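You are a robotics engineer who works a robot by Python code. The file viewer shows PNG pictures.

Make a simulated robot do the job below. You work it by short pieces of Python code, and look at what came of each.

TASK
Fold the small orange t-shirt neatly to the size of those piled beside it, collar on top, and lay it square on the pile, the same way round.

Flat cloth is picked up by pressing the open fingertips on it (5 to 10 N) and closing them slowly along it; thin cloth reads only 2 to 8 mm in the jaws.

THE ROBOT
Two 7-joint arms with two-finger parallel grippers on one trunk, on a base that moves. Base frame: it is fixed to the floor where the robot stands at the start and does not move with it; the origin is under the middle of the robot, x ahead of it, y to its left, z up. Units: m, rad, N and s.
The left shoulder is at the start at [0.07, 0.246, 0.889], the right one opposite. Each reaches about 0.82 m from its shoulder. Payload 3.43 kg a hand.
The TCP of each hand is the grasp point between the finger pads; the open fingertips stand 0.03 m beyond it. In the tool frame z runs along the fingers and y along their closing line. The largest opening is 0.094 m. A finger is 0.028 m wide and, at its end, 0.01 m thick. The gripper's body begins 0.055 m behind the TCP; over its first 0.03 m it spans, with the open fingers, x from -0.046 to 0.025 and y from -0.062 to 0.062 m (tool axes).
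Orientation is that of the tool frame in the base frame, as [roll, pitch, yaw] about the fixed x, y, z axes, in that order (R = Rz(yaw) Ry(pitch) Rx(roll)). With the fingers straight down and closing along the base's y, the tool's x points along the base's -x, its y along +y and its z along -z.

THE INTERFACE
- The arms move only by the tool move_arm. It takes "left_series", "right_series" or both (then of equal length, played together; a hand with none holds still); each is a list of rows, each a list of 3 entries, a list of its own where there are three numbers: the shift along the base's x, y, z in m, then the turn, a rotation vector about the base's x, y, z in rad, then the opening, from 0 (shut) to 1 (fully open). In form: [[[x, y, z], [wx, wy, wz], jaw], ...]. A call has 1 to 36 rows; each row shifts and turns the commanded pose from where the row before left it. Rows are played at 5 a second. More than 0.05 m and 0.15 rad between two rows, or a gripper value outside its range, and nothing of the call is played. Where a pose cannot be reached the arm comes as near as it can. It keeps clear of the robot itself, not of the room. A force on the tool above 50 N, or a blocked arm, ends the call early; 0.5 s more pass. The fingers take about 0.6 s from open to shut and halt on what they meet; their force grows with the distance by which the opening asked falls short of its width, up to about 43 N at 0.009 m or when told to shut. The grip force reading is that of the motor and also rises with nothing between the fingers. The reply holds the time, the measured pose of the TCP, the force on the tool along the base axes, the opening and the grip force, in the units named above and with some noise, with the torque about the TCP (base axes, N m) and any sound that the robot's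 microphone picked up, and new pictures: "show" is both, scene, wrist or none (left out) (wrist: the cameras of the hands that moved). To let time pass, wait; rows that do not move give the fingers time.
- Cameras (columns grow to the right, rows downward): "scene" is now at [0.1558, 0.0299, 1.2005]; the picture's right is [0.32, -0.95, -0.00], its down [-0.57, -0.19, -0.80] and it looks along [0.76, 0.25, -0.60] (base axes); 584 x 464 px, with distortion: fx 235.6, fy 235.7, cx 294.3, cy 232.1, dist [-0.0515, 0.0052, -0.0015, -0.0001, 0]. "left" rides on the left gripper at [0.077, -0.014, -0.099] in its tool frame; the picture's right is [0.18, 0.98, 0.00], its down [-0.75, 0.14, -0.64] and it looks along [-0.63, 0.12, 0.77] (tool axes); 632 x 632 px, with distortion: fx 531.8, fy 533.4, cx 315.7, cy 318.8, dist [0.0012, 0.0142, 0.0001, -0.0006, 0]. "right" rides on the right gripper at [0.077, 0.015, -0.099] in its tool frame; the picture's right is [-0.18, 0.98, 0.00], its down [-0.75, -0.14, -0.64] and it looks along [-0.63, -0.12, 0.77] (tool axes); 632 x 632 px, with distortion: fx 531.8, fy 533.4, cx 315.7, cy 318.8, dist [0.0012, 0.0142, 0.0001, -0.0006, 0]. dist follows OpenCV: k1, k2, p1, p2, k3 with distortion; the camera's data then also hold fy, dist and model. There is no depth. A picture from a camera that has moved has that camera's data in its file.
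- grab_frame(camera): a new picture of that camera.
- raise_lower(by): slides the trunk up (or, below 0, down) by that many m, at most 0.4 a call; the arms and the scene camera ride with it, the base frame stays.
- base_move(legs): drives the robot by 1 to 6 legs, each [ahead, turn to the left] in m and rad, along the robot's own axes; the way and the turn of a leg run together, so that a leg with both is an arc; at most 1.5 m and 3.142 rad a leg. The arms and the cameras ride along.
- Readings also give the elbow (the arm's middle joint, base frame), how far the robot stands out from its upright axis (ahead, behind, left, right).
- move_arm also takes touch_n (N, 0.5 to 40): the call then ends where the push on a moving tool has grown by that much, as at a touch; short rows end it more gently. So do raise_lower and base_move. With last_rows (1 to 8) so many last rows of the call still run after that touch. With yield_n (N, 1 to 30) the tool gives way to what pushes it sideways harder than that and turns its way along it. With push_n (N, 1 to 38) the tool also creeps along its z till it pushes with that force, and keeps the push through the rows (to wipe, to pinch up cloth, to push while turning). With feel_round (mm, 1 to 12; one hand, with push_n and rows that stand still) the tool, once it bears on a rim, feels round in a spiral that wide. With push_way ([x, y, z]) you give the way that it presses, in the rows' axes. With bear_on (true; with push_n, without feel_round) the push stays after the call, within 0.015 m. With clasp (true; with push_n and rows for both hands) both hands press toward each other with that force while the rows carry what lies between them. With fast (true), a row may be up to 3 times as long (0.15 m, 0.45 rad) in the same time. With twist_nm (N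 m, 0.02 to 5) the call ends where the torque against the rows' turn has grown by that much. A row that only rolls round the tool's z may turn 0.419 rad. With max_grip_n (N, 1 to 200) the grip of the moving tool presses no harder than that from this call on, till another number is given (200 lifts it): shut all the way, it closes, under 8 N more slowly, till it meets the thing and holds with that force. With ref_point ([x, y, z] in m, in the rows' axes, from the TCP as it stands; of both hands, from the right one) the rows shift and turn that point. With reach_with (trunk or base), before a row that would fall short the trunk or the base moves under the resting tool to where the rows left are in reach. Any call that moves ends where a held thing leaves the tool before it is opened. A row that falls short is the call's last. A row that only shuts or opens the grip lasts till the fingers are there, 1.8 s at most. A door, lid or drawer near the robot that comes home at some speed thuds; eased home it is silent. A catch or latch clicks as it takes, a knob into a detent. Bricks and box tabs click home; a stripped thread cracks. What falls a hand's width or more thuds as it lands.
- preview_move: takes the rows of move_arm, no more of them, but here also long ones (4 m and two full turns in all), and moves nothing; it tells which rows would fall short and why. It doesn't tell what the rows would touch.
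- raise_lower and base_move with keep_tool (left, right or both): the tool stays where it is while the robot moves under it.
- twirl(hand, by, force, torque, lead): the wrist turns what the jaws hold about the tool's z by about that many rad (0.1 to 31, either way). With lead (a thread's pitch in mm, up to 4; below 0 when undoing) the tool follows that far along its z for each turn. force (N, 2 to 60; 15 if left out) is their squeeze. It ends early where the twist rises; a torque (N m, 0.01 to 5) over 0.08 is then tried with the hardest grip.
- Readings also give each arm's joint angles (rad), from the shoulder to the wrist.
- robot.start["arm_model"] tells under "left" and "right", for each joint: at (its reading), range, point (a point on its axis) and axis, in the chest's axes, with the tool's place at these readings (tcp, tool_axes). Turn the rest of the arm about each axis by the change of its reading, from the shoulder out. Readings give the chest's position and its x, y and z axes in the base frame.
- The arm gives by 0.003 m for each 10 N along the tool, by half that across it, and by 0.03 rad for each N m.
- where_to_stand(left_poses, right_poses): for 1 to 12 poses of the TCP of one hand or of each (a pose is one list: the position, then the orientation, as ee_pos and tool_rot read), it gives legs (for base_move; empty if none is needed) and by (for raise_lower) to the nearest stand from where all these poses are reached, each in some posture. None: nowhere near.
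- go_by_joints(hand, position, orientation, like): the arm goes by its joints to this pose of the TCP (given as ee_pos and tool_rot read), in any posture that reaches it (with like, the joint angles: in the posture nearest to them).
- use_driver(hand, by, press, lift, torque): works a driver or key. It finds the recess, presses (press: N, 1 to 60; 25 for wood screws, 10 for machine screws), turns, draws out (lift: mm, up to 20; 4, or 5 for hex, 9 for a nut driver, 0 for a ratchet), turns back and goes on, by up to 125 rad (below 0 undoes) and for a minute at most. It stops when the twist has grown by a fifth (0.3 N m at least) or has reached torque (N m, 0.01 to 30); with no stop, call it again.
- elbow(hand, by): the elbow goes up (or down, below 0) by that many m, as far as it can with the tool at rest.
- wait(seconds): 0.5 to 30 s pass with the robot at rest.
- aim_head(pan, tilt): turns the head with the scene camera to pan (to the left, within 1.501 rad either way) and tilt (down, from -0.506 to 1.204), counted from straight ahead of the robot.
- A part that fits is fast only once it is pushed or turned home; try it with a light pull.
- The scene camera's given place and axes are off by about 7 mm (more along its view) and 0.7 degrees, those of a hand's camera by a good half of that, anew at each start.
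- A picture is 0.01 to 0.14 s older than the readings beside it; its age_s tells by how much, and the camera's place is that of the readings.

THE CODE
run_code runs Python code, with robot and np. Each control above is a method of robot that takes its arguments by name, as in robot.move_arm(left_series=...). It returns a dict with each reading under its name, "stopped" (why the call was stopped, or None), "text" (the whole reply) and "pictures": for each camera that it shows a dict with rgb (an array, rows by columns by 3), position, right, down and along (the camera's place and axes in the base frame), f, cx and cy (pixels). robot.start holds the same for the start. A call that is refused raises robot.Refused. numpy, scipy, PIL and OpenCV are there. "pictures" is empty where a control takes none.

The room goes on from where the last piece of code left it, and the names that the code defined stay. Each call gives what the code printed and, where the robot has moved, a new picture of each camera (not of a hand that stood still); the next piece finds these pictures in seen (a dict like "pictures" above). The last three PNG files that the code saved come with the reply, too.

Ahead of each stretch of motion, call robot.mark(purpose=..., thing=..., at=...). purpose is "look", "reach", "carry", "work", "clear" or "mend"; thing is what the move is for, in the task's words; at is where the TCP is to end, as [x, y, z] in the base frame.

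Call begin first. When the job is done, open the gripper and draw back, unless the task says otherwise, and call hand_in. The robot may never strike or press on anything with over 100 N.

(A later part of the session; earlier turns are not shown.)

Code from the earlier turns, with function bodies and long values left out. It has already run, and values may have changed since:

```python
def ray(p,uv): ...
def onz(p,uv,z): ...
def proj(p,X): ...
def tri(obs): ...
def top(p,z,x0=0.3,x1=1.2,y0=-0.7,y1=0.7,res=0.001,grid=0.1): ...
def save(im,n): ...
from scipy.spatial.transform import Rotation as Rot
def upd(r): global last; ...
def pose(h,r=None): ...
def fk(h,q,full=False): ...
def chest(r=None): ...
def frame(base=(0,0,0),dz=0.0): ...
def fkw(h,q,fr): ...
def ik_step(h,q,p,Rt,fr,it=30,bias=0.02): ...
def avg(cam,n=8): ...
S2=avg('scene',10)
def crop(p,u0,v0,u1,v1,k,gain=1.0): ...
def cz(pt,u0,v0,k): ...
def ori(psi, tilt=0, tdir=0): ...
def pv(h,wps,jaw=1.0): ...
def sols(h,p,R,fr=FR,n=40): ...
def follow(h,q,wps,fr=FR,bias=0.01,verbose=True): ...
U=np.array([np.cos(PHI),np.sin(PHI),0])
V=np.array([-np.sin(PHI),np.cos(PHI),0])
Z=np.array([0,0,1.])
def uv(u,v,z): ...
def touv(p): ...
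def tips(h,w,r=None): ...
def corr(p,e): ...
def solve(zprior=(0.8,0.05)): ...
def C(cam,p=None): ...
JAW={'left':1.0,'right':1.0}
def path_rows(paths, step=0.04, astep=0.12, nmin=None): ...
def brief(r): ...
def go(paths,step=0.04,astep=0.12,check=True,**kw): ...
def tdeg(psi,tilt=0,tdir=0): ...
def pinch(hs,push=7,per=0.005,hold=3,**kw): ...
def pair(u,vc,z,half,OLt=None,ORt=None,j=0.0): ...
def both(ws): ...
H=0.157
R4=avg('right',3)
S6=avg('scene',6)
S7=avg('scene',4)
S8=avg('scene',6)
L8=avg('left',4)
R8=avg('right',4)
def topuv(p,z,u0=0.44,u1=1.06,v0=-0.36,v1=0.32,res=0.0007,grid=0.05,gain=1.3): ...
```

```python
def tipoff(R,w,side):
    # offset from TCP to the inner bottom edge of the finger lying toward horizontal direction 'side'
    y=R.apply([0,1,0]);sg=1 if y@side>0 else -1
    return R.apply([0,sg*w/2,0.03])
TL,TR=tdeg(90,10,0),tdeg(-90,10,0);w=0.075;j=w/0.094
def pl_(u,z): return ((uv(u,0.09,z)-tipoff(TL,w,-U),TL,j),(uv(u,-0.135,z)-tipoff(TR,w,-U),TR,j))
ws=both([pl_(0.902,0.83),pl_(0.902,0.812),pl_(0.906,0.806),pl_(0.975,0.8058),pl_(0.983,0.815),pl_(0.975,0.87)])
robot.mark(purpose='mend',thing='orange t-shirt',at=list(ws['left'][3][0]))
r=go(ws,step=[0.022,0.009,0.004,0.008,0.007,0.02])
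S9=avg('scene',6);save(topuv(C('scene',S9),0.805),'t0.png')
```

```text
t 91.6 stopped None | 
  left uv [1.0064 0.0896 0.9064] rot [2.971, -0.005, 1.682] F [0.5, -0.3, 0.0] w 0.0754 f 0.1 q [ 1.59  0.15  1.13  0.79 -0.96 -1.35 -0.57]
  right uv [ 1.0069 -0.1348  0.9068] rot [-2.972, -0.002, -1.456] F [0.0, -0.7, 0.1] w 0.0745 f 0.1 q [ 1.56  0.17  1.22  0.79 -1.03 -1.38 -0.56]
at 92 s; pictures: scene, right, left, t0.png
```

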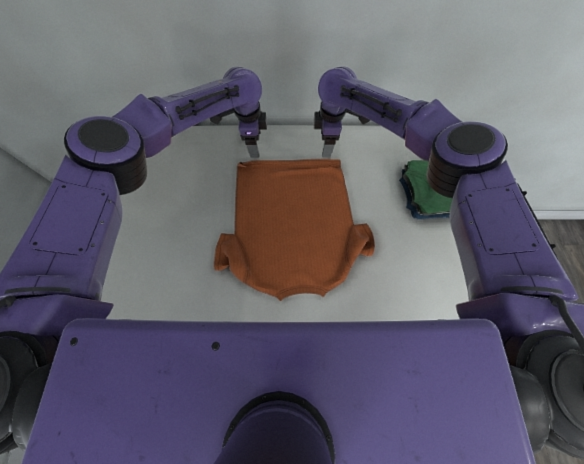

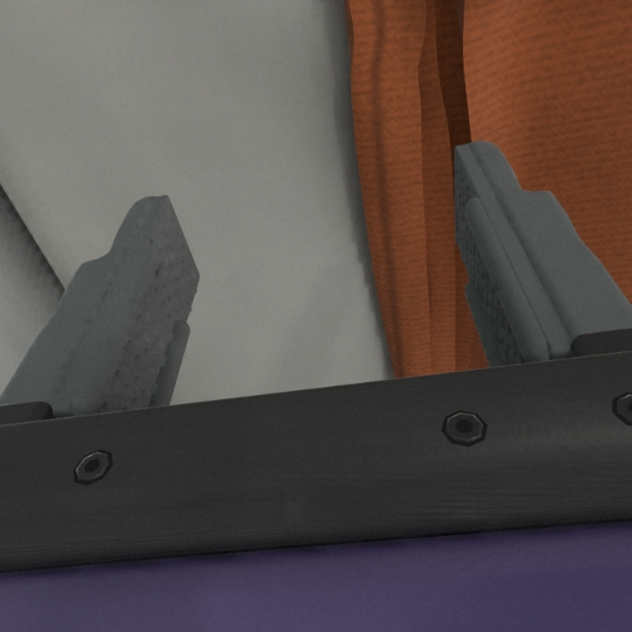

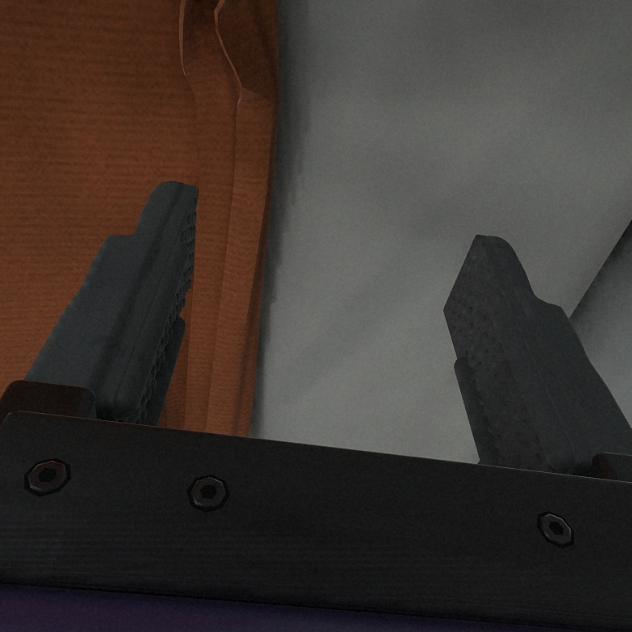

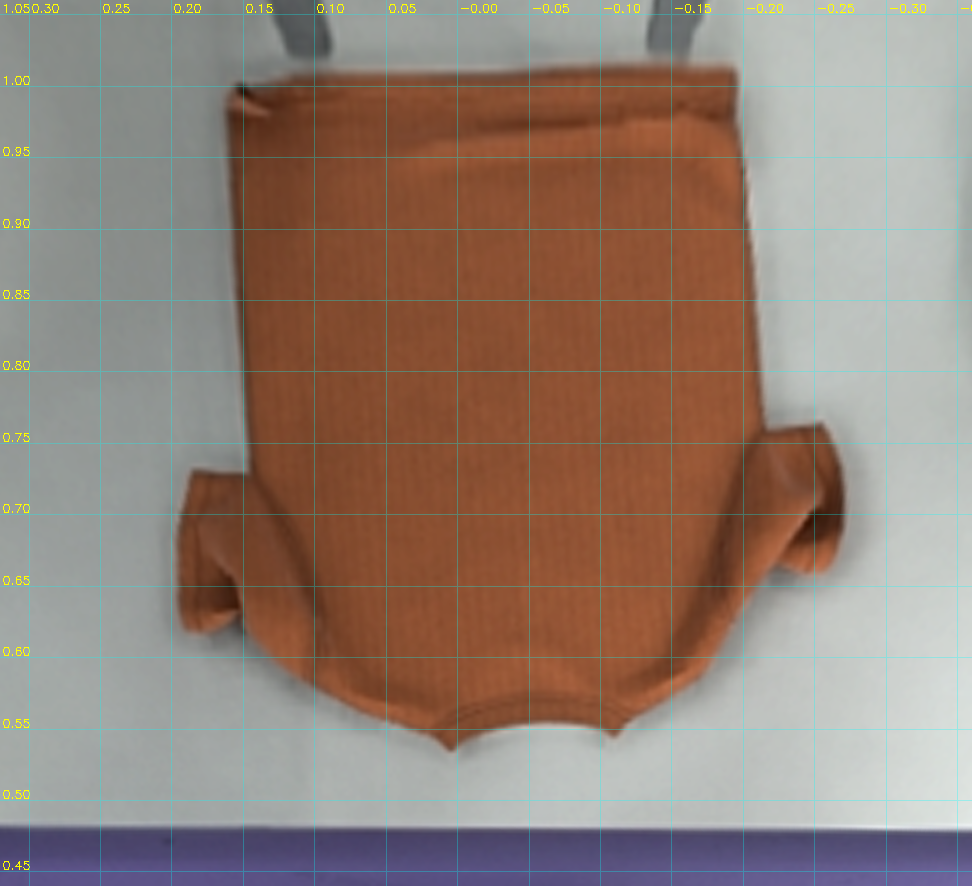

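```python
L9=avg('left',4);R9=avg('right',4);S9=avg('scene',10)
save(crop(L9,130,0,330,260,4,2.6),'c0.png');save(crop(R9,320,0,520,260,4,1.6),'c1.png');save(crop(S9,228,150,352,190,10,1.5),'c2.png')
for z in (0.805,0.815,0.825):
    print(z,touv(onz(C('left',L9),[(276,60),(240,95),(184,70),(250,430),(207,430),(184,430)],z))[:,:2].ravel(),'\n    ',touv(onz(C('right',R9),[(351,60),(420,60),(440,60),(463,60),(395,370),(432,370),(458,370)],z))[:,:2].ravel())
print(touv(onz(C('right',R4),[(605,45),(612,20),(440,40),(500,105)],0.3)))
```

```text
0.805 [ 1.0002  0.12    0.9891  0.107   0.97    0.1128  1.0112 -0.0797  0.9867 -0.0787  0.974  -0.0782] 
     [ 1.0084 -0.1546  0.9849 -0.1513  0.9783 -0.1503  0.9708 -0.1493  1.0071  0.0013  0.9877  0.0015  0.9745  0.0016]
0.815 [ 0.9987  0.1225  0.9882  0.1103  0.9701  0.1157  1.0091 -0.0668  0.9859 -0.0659  0.9739 -0.0654] 
     [ 1.0068 -0.1572  0.9845 -0.1541  0.9782 -0.1532  0.9711 -0.1522  1.0055 -0.0092  0.9872 -0.009   0.9747 -0.0089]
0.825 [ 0.9972  0.1251  0.9873  0.1135  0.9702  0.1186  1.0071 -0.0539  0.9851 -0.053   0.9738 -0.0526] 
     [ 1.0052 -0.1599  0.9841 -0.1569  0.9782 -0.1561  0.9714 -0.1551  1.004  -0.0197  0.9867 -0.0196  0.9748 -0.0195]
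[[-0.0237  0.1013  0.3   ]
 [-0.0291  0.0603  0.3   ]
 [ 0.2809  0.0352  0.3   ]
 [ 0.1656  0.1774  0.3   ]]
at 92 s; pictures: c0.png, c1.png, c2.png
```

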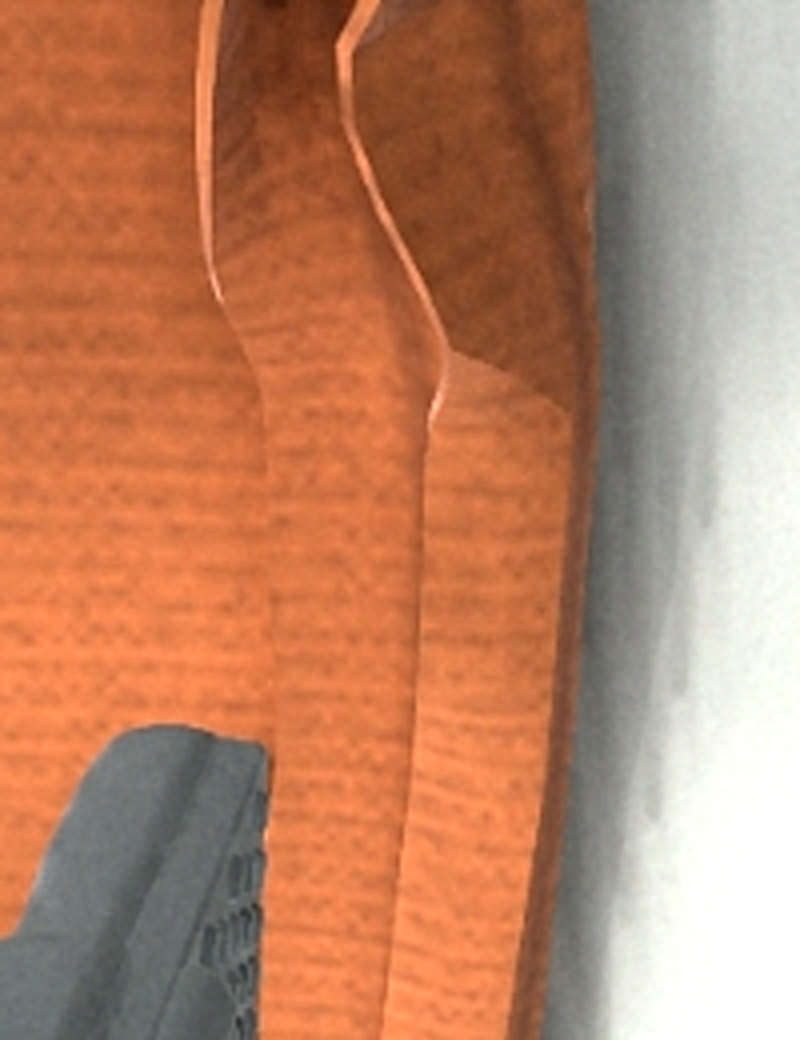

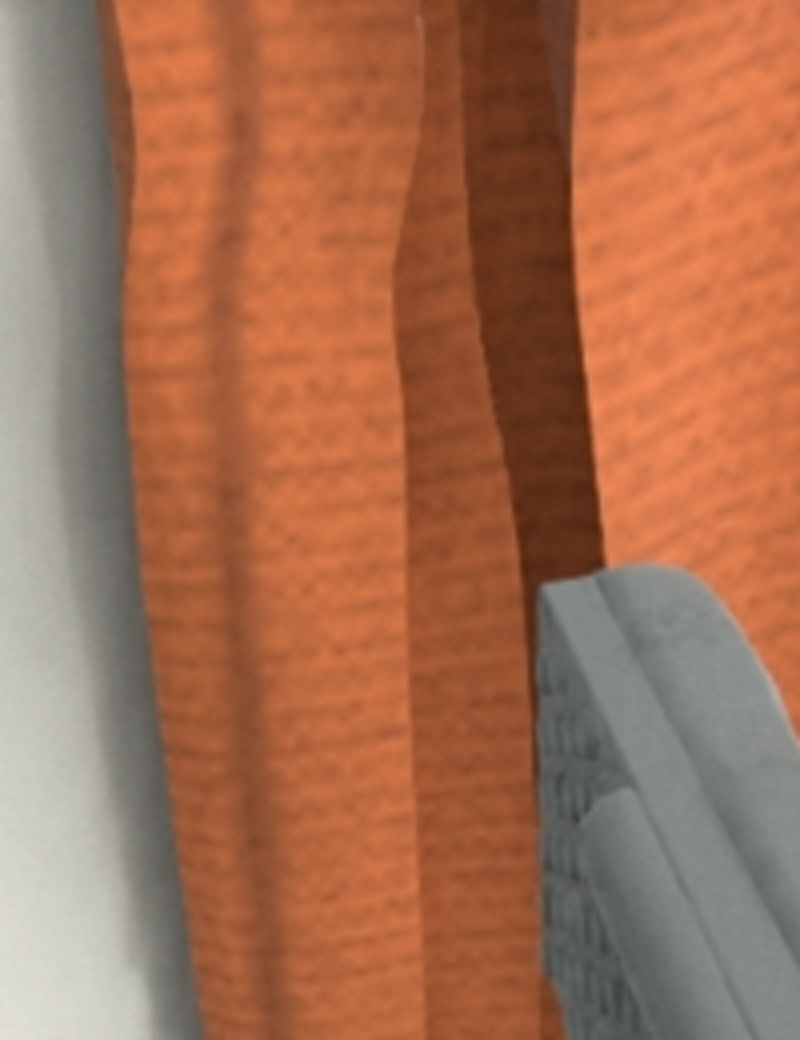

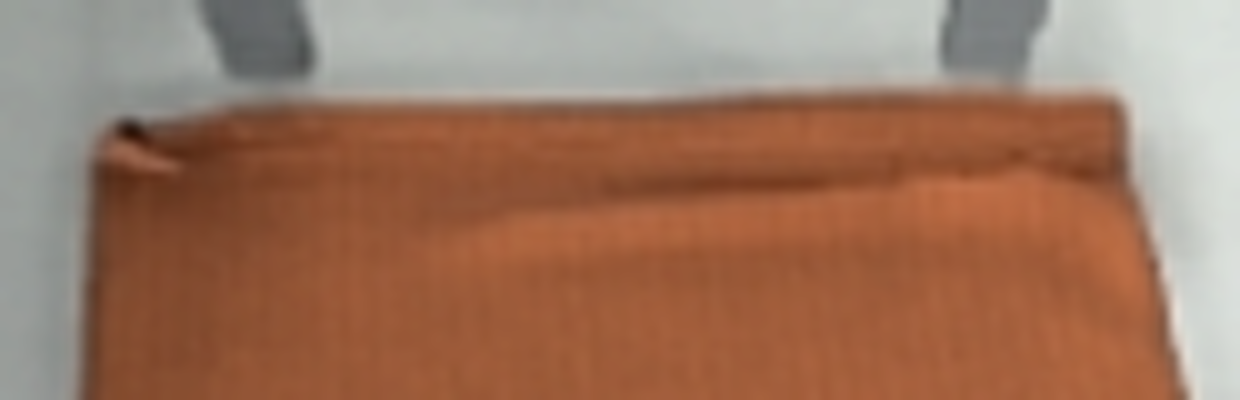

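```python
AL,AR=tdeg(94.7),tdeg(-85.3)
robot.mark(purpose='reach',thing='orange t-shirt',at=list(uv(0.63,0.186,0.89)))
r=go({'left':[(uv(0.93,0.11,0.925),tdeg(91,7,0),0.65),(uv(0.68,0.178,0.915),AL,0.15),(uv(0.63,0.186,0.89),AL,0.08)],
      'right':[(uv(0.94,-0.16,0.925),tdeg(-89,7,0),0.65),(uv(0.72,-0.24,0.915),AR,0.15),(uv(0.673,-0.252,0.89),AR,0.08)]},step=[0.028,0.045,0.02])
L10=avg('left',3);R10=avg('right',3)
save(np.hstack([topuv(C('left',L10),0.805,0.54,0.78,0.04,0.26,0.0004,0.02,2.2),topuv(C('right',R10),0.805,0.56,0.80,-0.32,-0.10,0.0004,0.02,1.3)[:600]]),'t0.png')
```

```text
t 95.3 stopped None | 
  left uv [0.6298 0.1861 0.8901] rot [-3.14, 0.002, 1.773] F [-0.1, -0.1, 1.0] w 0.0067 f 0.0 q [ 2.02  1.08  0.68  2.49 -1.47 -1.31  0.26]
  right uv [ 0.672  -0.2511  0.8902] rot [-3.135, 0.004, -1.375] F [0.4, -0.4, 0.4] w 0.009 f 0.0 q [ 1.87  1.19  0.87  2.37 -1.4  -1.41 -0.07]
at 95 s; pictures: scene, right, left, t0.png
```

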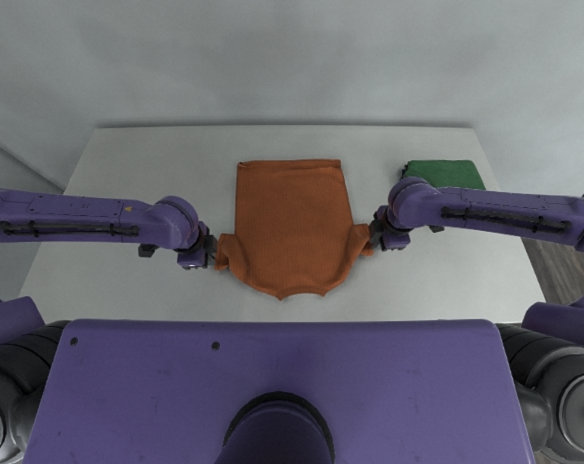

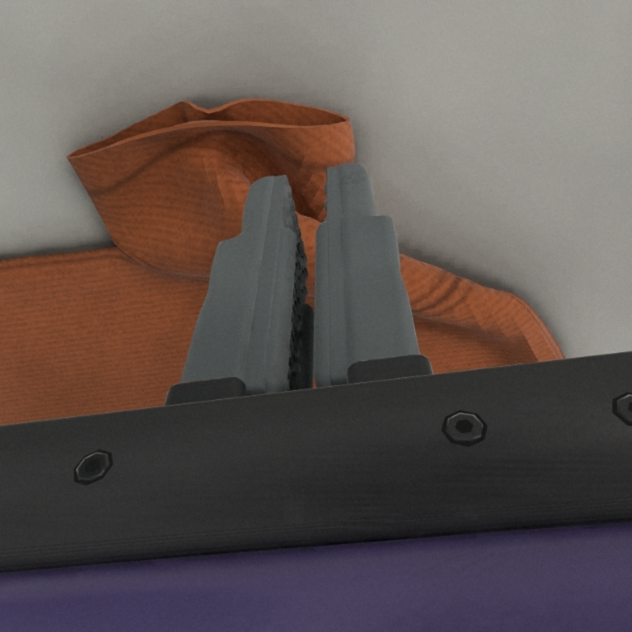

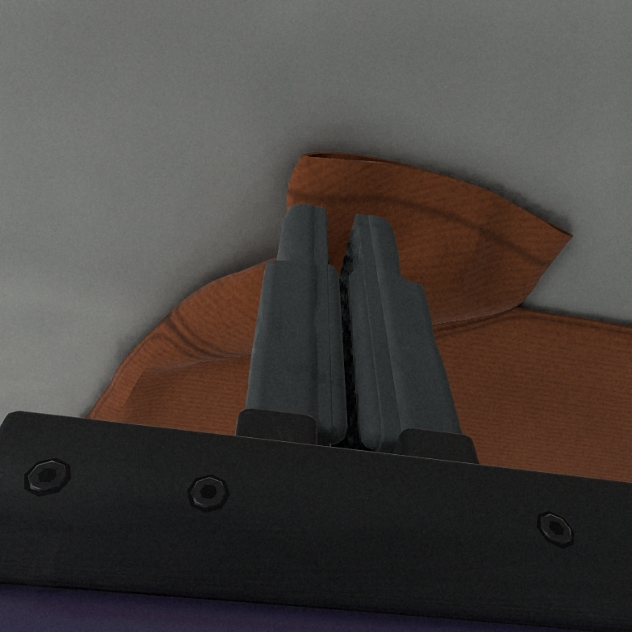

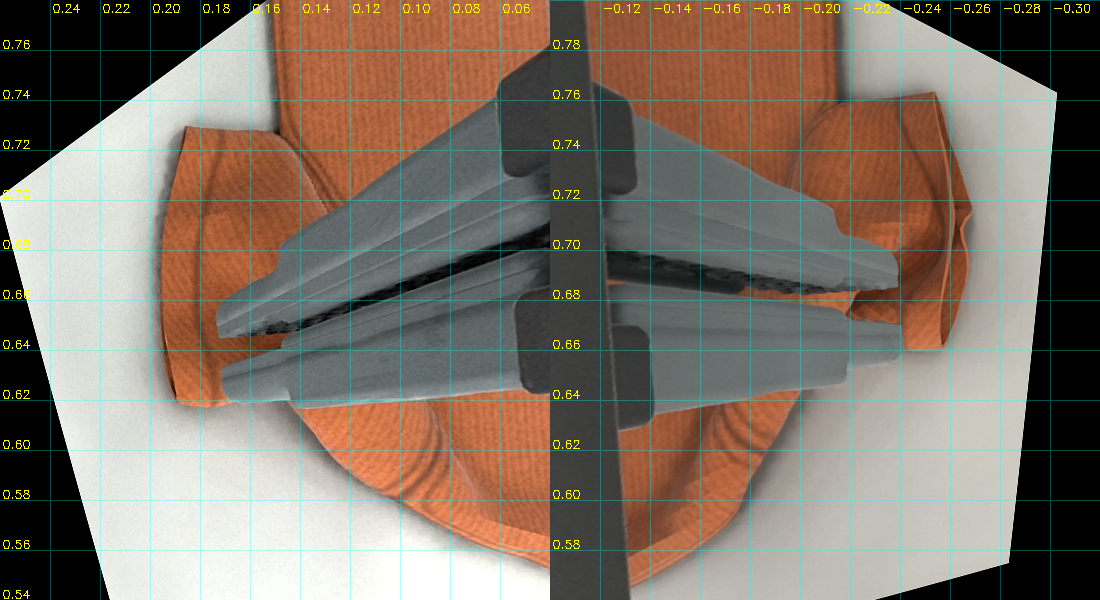

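```python
robot.mark(purpose='mend',thing='orange t-shirt',at=list(uv(0.647,0.232,0.833)))
go({'left':[(uv(0.633,0.184,0.852),AL,0.08),(uv(0.633,0.184,0.84),AL,0.08)],'right':[(uv(0.675,-0.251,0.852),AR,0.08),(uv(0.675,-0.251,0.84),AR,0.08)]},step=[0.02,0.007])
go({'left':[(uv(0.633,0.184,0.825),AL,0.08)],'right':[(uv(0.675,-0.251,0.825),AR,0.08)]},step=0.003,touch_n=3.5)
zl,zr=pose('left')[0][2],pose('right')[0][2]
r=go({'left':[(uv(0.633,0.184,zl),AL,0.08),(uv(0.647,0.232,zl),tdeg(94.7-30),0.08)],'right':[(uv(0.675,-0.251,zr),AR,0.08),(uv(0.692,-0.316,zr),tdeg(-85.3+40),0.08)]},step=[0.0005,0.007],push_n=4)
S11=avg('scene',6);save(topuv(C('scene',S11),0.805,v0=-0.4),'t0.png')
```

```text
t 96.9 stopped None | 
  left uv [0.6329 0.1842 0.8399] rot [3.136, 0.0, 1.765] F [0.2, -0.2, 1.0] w 0.0067 f 0.0 q [ 1.87  0.98  0.66  2.4  -1.66 -1.19  0.29]
  right uv [ 0.6749 -0.2516  0.8398] rot [3.138, 0.003, -1.374] F [0.6, 0.0, 0.8] w 0.0078 f 0.2 q [ 1.74  1.11  0.85  2.27 -1.54 -1.28 -0.08]
t 98.4 stopped stopped in row 5 (left hand): the force on the tool changed by as much as was asked; the commanded pose now lies on the row's line, as far along as the tool got | 
  left uv [0.6328 0.1838 0.833 ] rot [-3.14, 0.0, 1.773] F [0.6, -0.6, 2.5] w 0.0067 f 0.0 q [ 1.84  0.98  0.67  2.38 -1.67 -1.18  0.3 ]
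  right uv [ 0.6751 -0.2511  0.833 ] rot [3.138, -0.007, -1.365] F [1.1, -0.4, 2.1] w 0.0078 f 0.0 q [ 1.72  1.09  0.84  2.26 -1.56 -1.27 -0.08]
t 101.3 stopped None | 
  left uv [0.6464 0.2312 0.8327] rot [3.14, 0.0, 1.244] F [0.0, -2.4, 3.3] w 0.0067 f 0.1 q [ 1.95  1.14  0.55  2.35 -1.65 -1.17 -0.44]
  right uv [ 0.6915 -0.3157  0.8328] rot [-3.133, 0.005, -0.674] F [-0.6, 2.5, 3.2] w 0.0078 f 0.0 q [ 1.8   1.28  0.78  2.19 -1.52 -1.25 -1.05]
at 101 s; pictures: scene, right, left, t0.png
```

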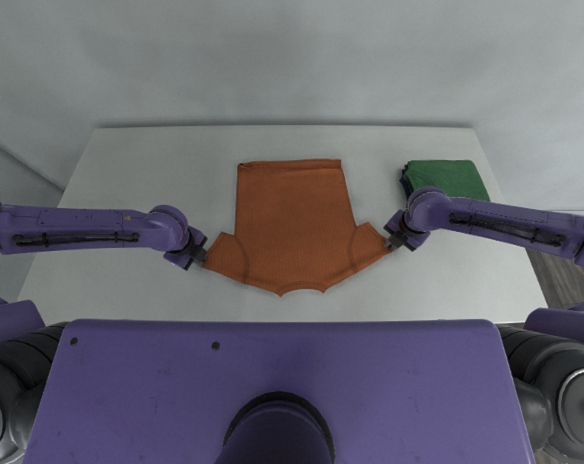

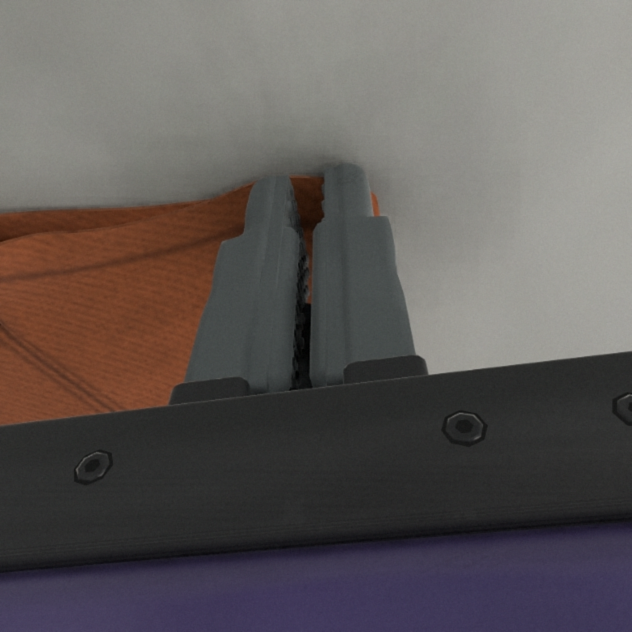

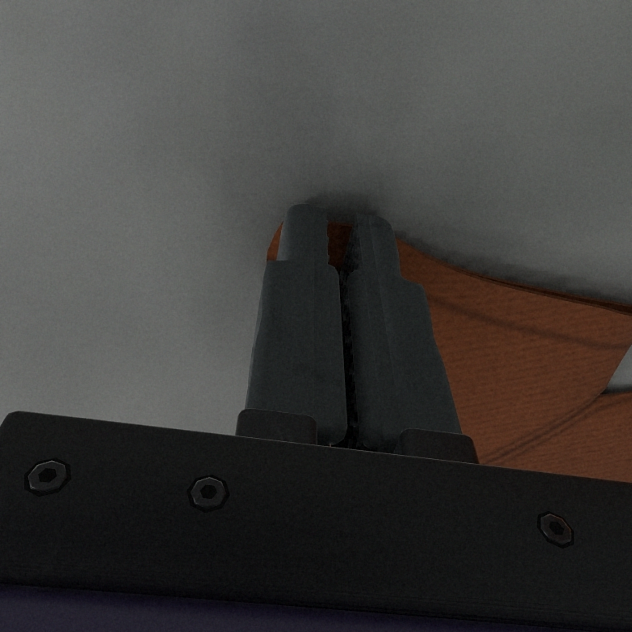

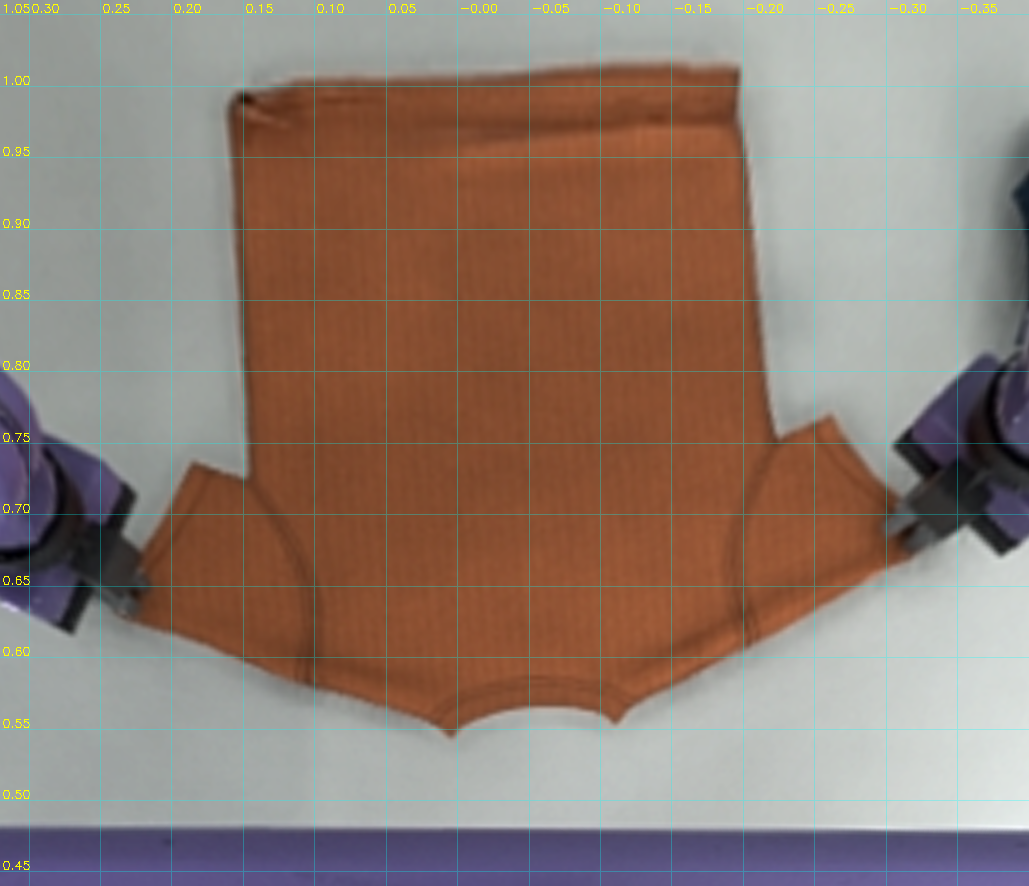

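```python
save(crop(S6,390,150,500,230,10,1.6),'c0.png');save(crop(S2,330,170,430,240,10,1.5),'c1.png')
save(np.hstack([topuv(C('scene',S2),0.855,0.74,1.04,-0.68,-0.34,0.0006,0.02,1.5),topuv(C('scene',S6),0.855,0.74,1.04,-0.68,-0.34,0.0006,0.02,1.5)]),'t0.png')
```

```text
at 101 s; pictures: c0.png, c1.png, t0.png
```

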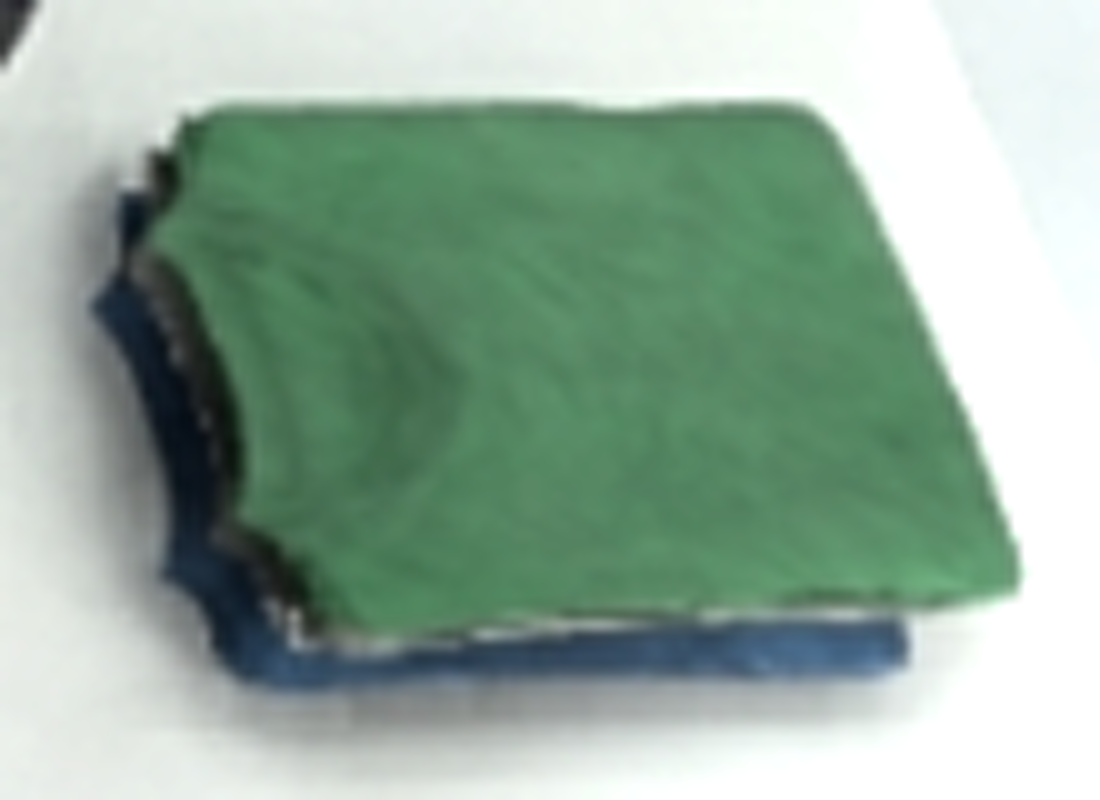

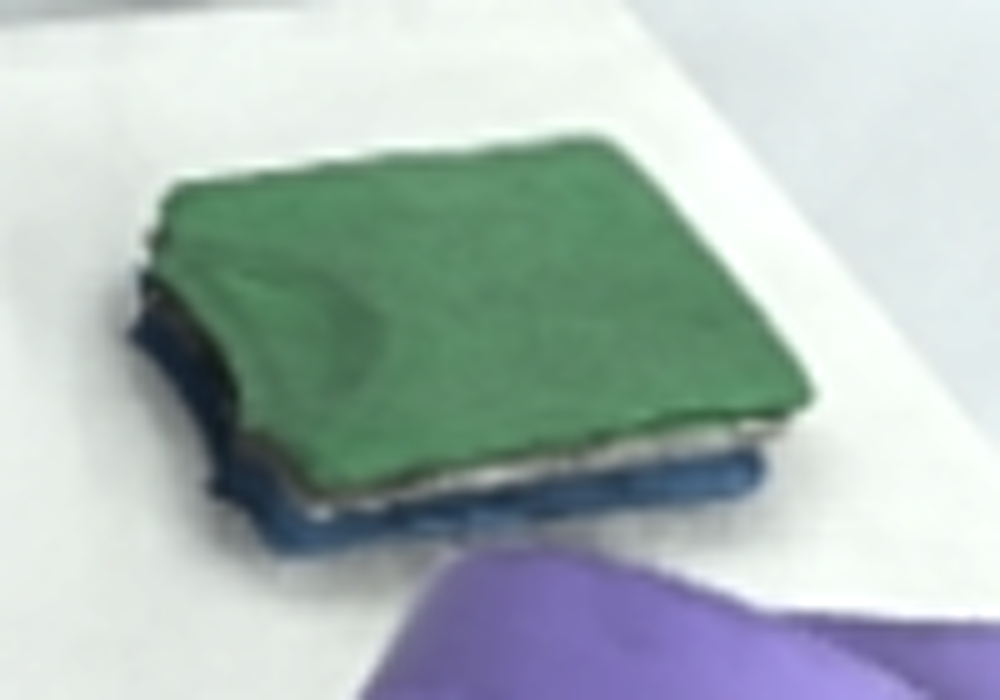

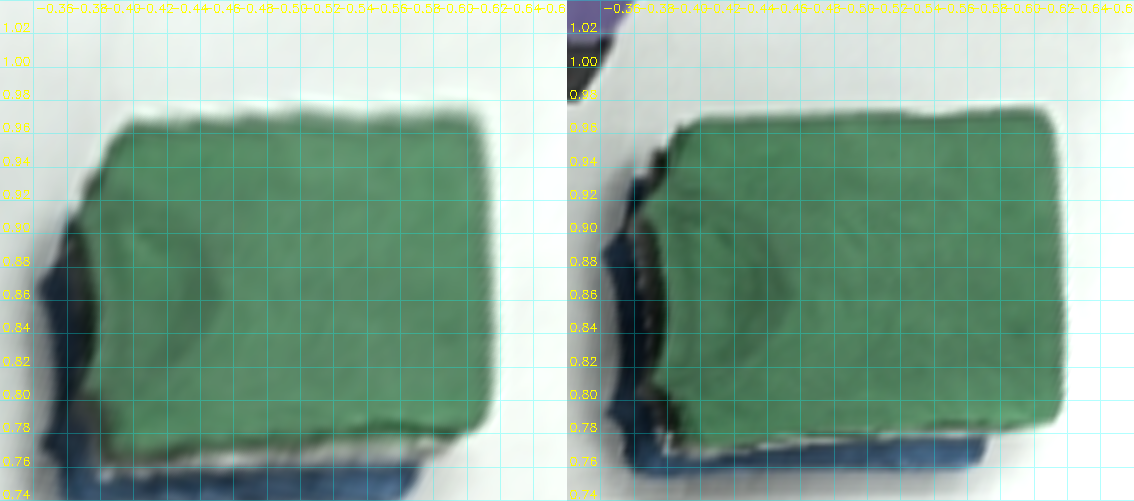

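```python
ZC=0.803
SA=np.radians(4.8);N0=uv(0.5485,-0.0535,0)
A_=np.cos(SA)*U+np.sin(SA)*V;B_=-np.sin(SA)*U+np.cos(SA)*V
def sy(s_,y,z=ZC): return N0+s_*A_+y*B_+z*Z
def tosy(p): p=np.array(p)-N0;return np.stack([p@A_,p@B_,p[...,2]],-1)
def sori(psi,side=0,fwd=0):
    # psi in the shirt frame; side: fingers lean toward +b ; fwd: fingers lean toward +a
    return Rot.from_rotvec(-np.radians(fwd)*B_)*Rot.from_rotvec(np.radians(side)*A_)*ori(psi+6.7+np.degrees(SA))
def tcp_at(c,R,xo=None):
    # TCP that puts the fingertips' lowest corner (or the given tool-x offset) at c
    x=R.apply([1,0,0])
    if xo is None: xo=0.010*np.clip(-x[2]/0.1,-1,1)
    return c-R.apply([xo,0,0.026])+0.004*Z
print(sori(90,20).apply([0,0,1])@B_, sori(90,0,20).apply([0,0,1])@A_)
Sx=C('scene',S11)
print(tosy(np.array([uv(*p,0) for p in [(0.724,0.146),(0.95,0.159),(0.975,0.162),(0.632,0.235),(0.752,-0.223),(0.95,-0.2),(0.975,-0.196),(1.012,-0.197),(1.005,0.0),(0.735,0.184)]])))
RL=sori(90,-25);RR=sori(-90,20)
cL=sy(0.408,0.168);cR=sy(0.122,0.252)
j=0.036/0.094
pl0,pr0=pose('left')[0],pose('right')[0]
paths={'left':[(pl0+0.03*Z,pose('left')[1],0.1),(pl0+0.07*Z+0.04*U,sori(70,-5),0.15),(tcp_at(sy(0.25,0.22,0.88),RL),sori(80,-15),0.3),(tcp_at(cL,RL)+0.06*Z,RL,j),(tcp_at(cL,RL)+0.04*Z,RL,j)],
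       'right':[(pr0+0.03*Z,pose('right')[1],0.1),(pr0+0.07*Z+0.04*V,sori(-58),0.15),(sy(0.135,-0.05,0.91),sori(-75,5),0.3),(tcp_at(cR,RR)+0.065*Z-0.04*B_,RR,j),(tcp_at(cR,RR)+0.04*Z,RR,j)]}
robot.mark(purpose='reach',thing='orange t-shirt',at=list(tcp_at(cL,RL)))
r=go(paths,step=[0.016,0.03,0.045,0.045,0.018])
def topsy(p,z,s0,s1,y0,y1,res=0.0004,grid=0.02,gain=1.3):
    q=dict(p);M=np.stack([A_,B_,Z])
    for k in('right','down','along'):q[k]=M@np.array(p[k])
    q['position']=M@(np.array(p['position'])-N0)
    q['rgb']=np.clip(p['rgb']*gain,0,255).astype('uint8')
    return top(q,z,s0,s1,y0,y1,res,grid)
L12=avg('left',3);R12=avg('right',3)
save(np.hstack([topsy(C('left',L12),0.804,0.3,0.52,0.04,0.24,gain=2.2),topsy(C('right',R12),0.804,0.02,0.24,0.14,0.34)[:550]][:2]) if False else topsy(C('left',L12),0.804,0.3,0.52,0.04,0.24,gain=2.2),'t0.png')
save(topsy(C('right',R12),0.804,0.02,0.24,0.14,0.34),'t1.png')
```

```text
0.3420201433256688 0.34202014332566893
[[ 0.1916  0.1841  0.    ]
 [ 0.4179  0.1782  0.    ]
 [ 0.443   0.1791  0.    ]
 [ 0.1073  0.2805  0.    ]
 [ 0.1886 -0.1859  0.    ]
 [ 0.3878 -0.1796  0.    ]
 [ 0.4131 -0.1777  0.    ]
 [ 0.4499 -0.1818  0.    ]
 [ 0.4594  0.0151  0.    ]
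 [ 0.2057  0.2211  0.    ]]
t 105.5 stopped None | 
  left uv [0.9414 0.1511 0.8737] rot [-3.14, 0.435, 1.773] F [0.2, -0.6, 0.9] w 0.0365 f 0.0 q [ 1.61  0.57  1.05  1.16 -0.59 -1.08 -0.9 ]
  right uv [0.6496 0.2075 0.8732] rot [3.131, 0.347, -1.374] F [-0.1, 0.2, 0.1] w 0.0358 f 0.0 q [ 1.56 -0.24  1.2   1.47 -1.3  -1.    0.33]
at 105 s; pictures: scene, right, left, t0.png, t1.png
```

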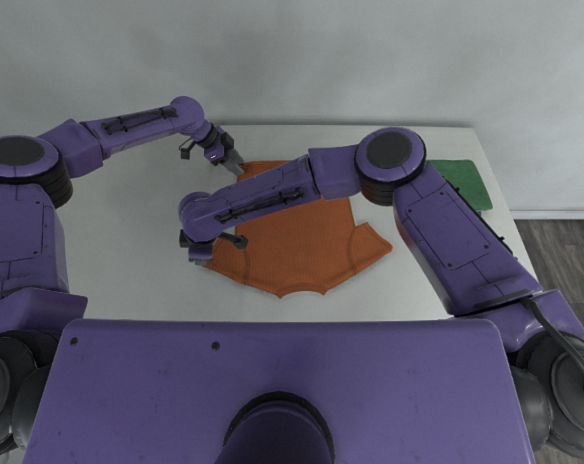

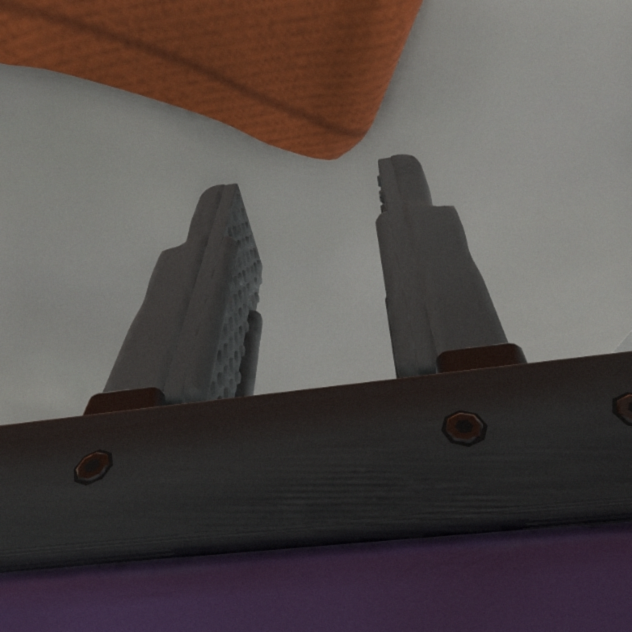

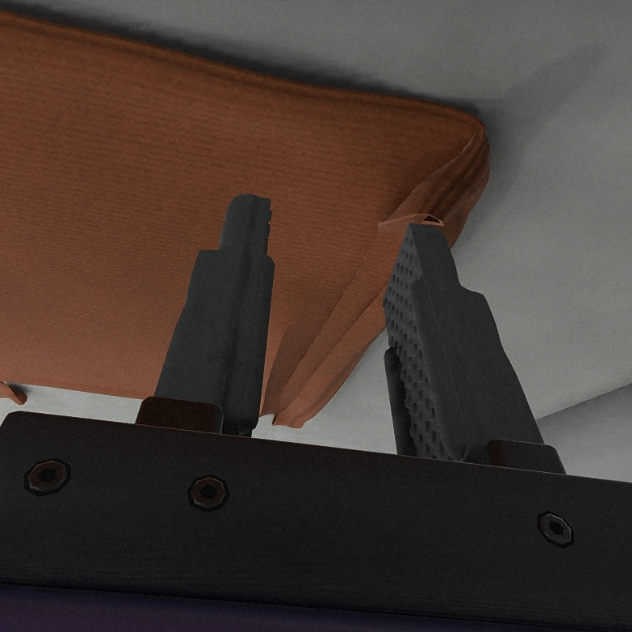

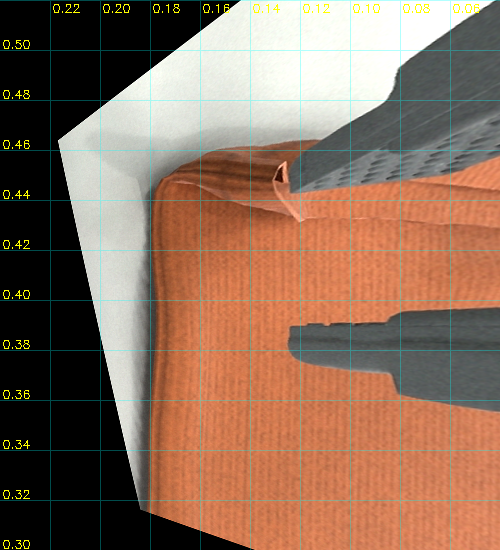

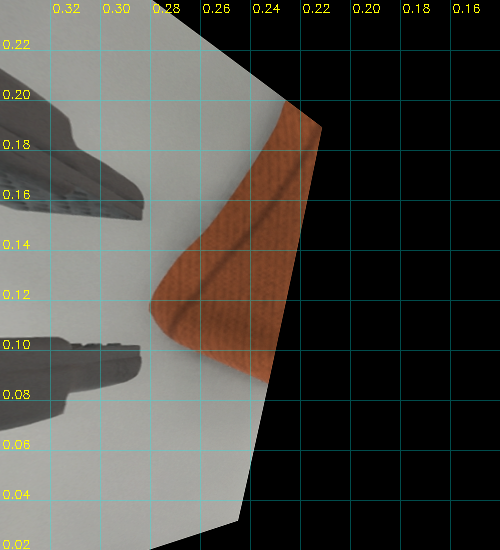

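```python
def touch(tg,approach=0.008,tn=3.5,step=0.02):
    # tg: hand -> (tcp at contact, R)
    go({h:[(p+(approach+0.008)*Z,R,JAW[h]),(p+approach*Z,R,JAW[h])] for h,(p,R) in tg.items()},step=[step,0.008])
    return go({h:[(p-0.008*Z,R,JAW[h])] for h,(p,R) in tg.items()},step=0.003,touch_n=tn,check=False)
def pinch2(shifts,push=7,n=7,wend=0.006):
    rows={}
    for h,d in shifts.items():
        w0=JAW[h]*0.094;ws=np.linspace(w0,wend,n+1)[1:]
        rr=[[[0,0,-0.0001],[0,0,0],JAW[h]]]*2+[[[float(x) for x in d*(w0-wend)/2/n],[0,0,0],float(w/0.094)] for w in ws]+[[[0,0,0],[0,0,0],0.0]]
        rows[h+'_series']=rr;JAW[h]=0.0
    r=upd(robot.move_arm(**rows,push_n=push,push_way=[0,0,-1]));brief(r);return r
cL=sy(0.406,0.168);cR=sy(0.124,0.252)
robot.mark(purpose='reach',thing='orange t-shirt',at=list(tcp_at(cL,RL)))
touch({'left':(tcp_at(cL,RL),RL),'right':(tcp_at(cR,RR),RR)})
print(tosy(tcp_at(cL,RL)),tosy(tcp_at(cR,RR)),tosy(pose('left')[0]),tosy(pose('right')[0]))
robot.mark(purpose='work',thing='orange t-shirt',at=list(tcp_at(cL,RL)-0.015*A_))
r=pinch2({'left':-A_,'right':A_})
```

```text
t 106.8 stopped None | 
  left uv [0.9387 0.15   0.8425] rot [-3.138, 0.435, 1.772] F [0.3, 0.2, 1.2] w 0.0365 f 0.1 q [ 1.54  0.55  1.05  1.12 -0.6  -1.03 -0.95]
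  right uv [0.651  0.2091 0.8431] rot [3.14, 0.347, -1.37] F [0.4, 1.2, 0.2] w 0.0358 f 0.0 q [ 1.49 -0.27  1.16  1.42 -1.36 -0.96  0.32]
t 108.4 stopped stopped in row 6 (left hand): the force on the tool changed by as much as was asked; the commanded pose now lies on the row's line, as far along as the tool got | 
  left uv [0.939  0.15   0.8357] rot [-3.14, 0.435, 1.772] F [0.3, 0.4, 1.9] w 0.0365 f 0.0 q [ 1.53  0.54  1.05  1.1  -0.6  -1.02 -0.96]
  right uv [0.651  0.2084 0.8355] rot [-3.138, 0.347, -1.368] F [0.3, 0.2, 1.8] w 0.0358 f 0.1 q [ 1.48 -0.27  1.14  1.41 -1.37 -0.94  0.31]
[0.406  0.1699 0.8348] [0.124  0.2525 0.8349] [0.4062 0.1701 0.8357] [0.124  0.2524 0.8355]
t 110.8 stopped None | 
  left uv [0.9238 0.1485 0.835 ] rot [3.129, 0.44, 1.766] F [2.3, 0.0, 6.2] w 0.003 f 43.2 q [ 1.56  0.58  1.02  1.2  -0.64 -0.96 -0.95]
  right uv [0.6644 0.2091 0.835 ] rot [-3.138, 0.354, -1.375] F [-2.2, -0.4, 7.4] w 0.003 f 43.2 q [ 1.47 -0.27  1.14  1.37 -1.35 -0.93  0.26]
at 111 s; pictures: scene, right, left
```

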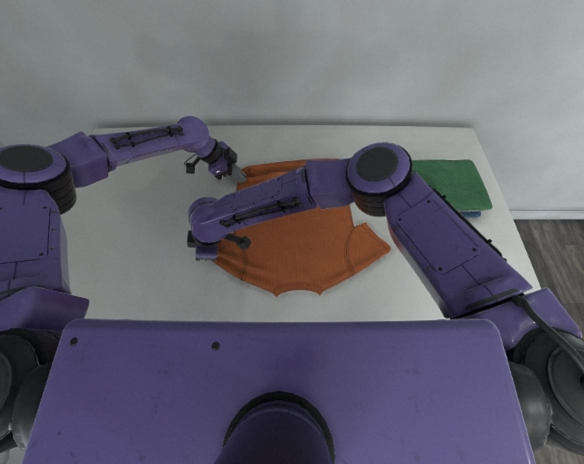

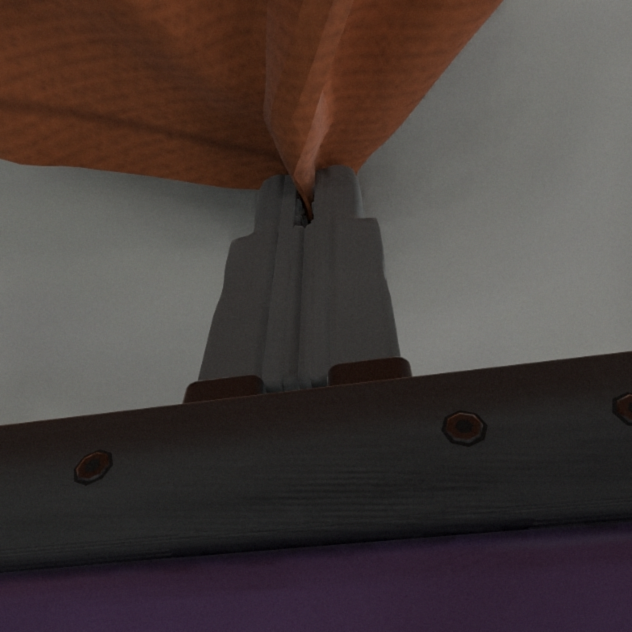

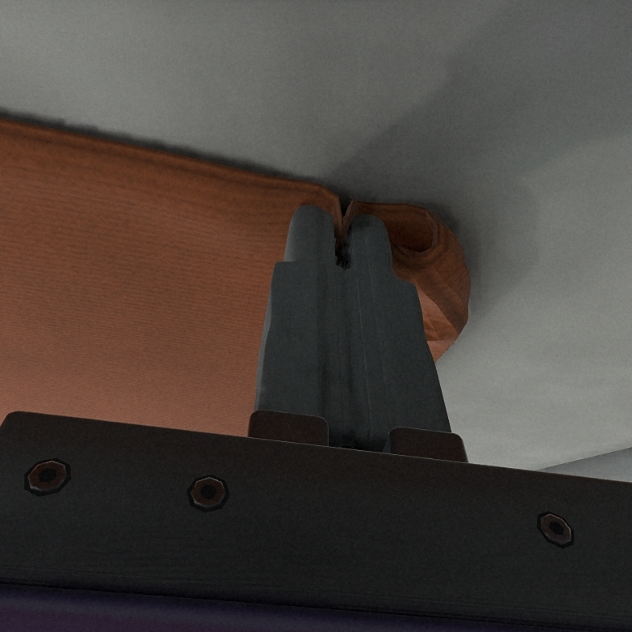

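```python
S13=avg('scene',6);save(topsy(C('scene',S13),0.804,-0.04,0.52,-0.32,0.32,0.0006,0.05),'t0.png')
print(tosy(pose('left')[0]),tosy(pose('right')[0]))
```

```text
[0.3909 0.1699 0.835 ] [0.1375 0.252  0.835 ]
at 111 s; pictures: t0.png
```

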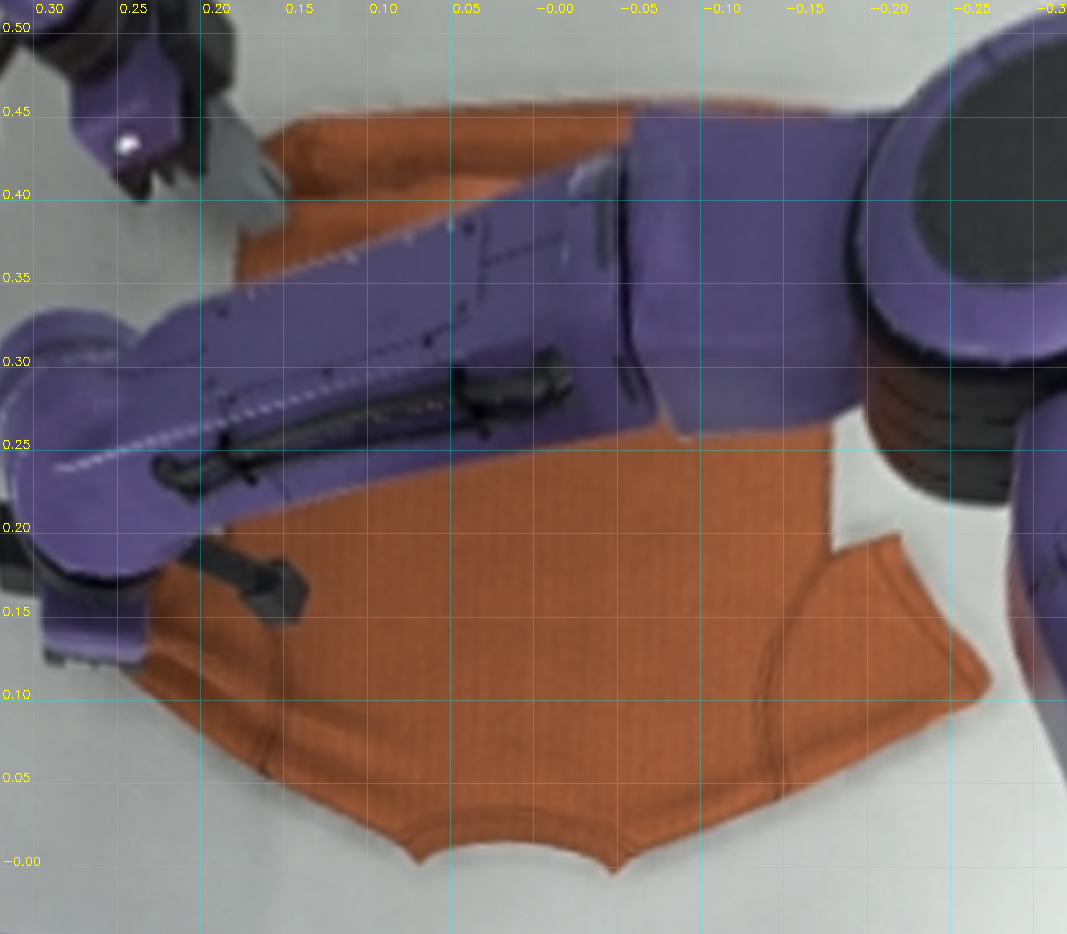

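```python
def grip_pt(h,xo):
    p,R=pose(h);return p+R.apply([xo,0,0.026])-0.004*Z
def fold_path(spec,n=14,jaw=0.0,t1=1.0):
    # spec: hand -> (xo, end point, function t->orientation)
    out={}
    for h,(xo,c1,fo) in spec.items():
        c0=grip_pt(h,xo);D=np.linalg.norm((c1-c0)[:2]);w=[]
        for k in range(1,n+1):
            x=k/n;t=t1*(0.5*x+0.5*(3*x*x-2*x**3))
            tri_=1-np.sqrt((2*t-1)**2+0.04)/np.sqrt(1.04);arc=np.sqrt(max(1-(2*t-1)**2,0))
            hh=D/2*(0.72*tri_+0.28*arc)
            R=fo(t);w.append((tcp_at(c0+(c1-c0)*t+hh*Z,R,xo),R,jaw))
        out[h]=w
    return out
print(tosy(grip_pt('left',-0.01)),tosy(grip_pt('right',0.01)))
spec={'left':(-0.01,sy(0.393,0.047,ZC+0.011),lambda t:sori(90,-25+50*t,8*t)),'right':(0.01,sy(0.135,-0.031,ZC+0.011),lambda t:sori(-90,20+18*t))}
fp=fold_path(spec,n=16)
robot.mark(purpose='work',thing='orange t-shirt',at=list(fp['left'][-1][0]))
r=go(fp,step=0.05)
S14=avg('scene',6);save(topsy(C('scene',S14),0.806,-0.04,0.52,-0.32,0.32,0.0006,0.05),'t0.png')
```

```text
[0.3911 0.1498 0.8117] [0.1376 0.2516 0.8031]
t 114.8 stopped None | 
  left uv [0.9327 0.0241 0.8424] rot [2.992, -0.433, 1.841] F [0.2, 0.1, 1.4] w 0.003 f 42.7 q [ 1.52 -0.32  0.6   0.55 -0.66 -1.59 -0.15]
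  right uv [ 0.6874 -0.0809  0.842 ] rot [3.142, 0.656, -1.367] F [0.4, 2.1, 1.7] w 0.003 f 42.8 q [ 1.42  0.9   1.12  2.1  -1.39 -0.64 -0.48]
at 115 s; pictures: scene, right, left, t0.png
```

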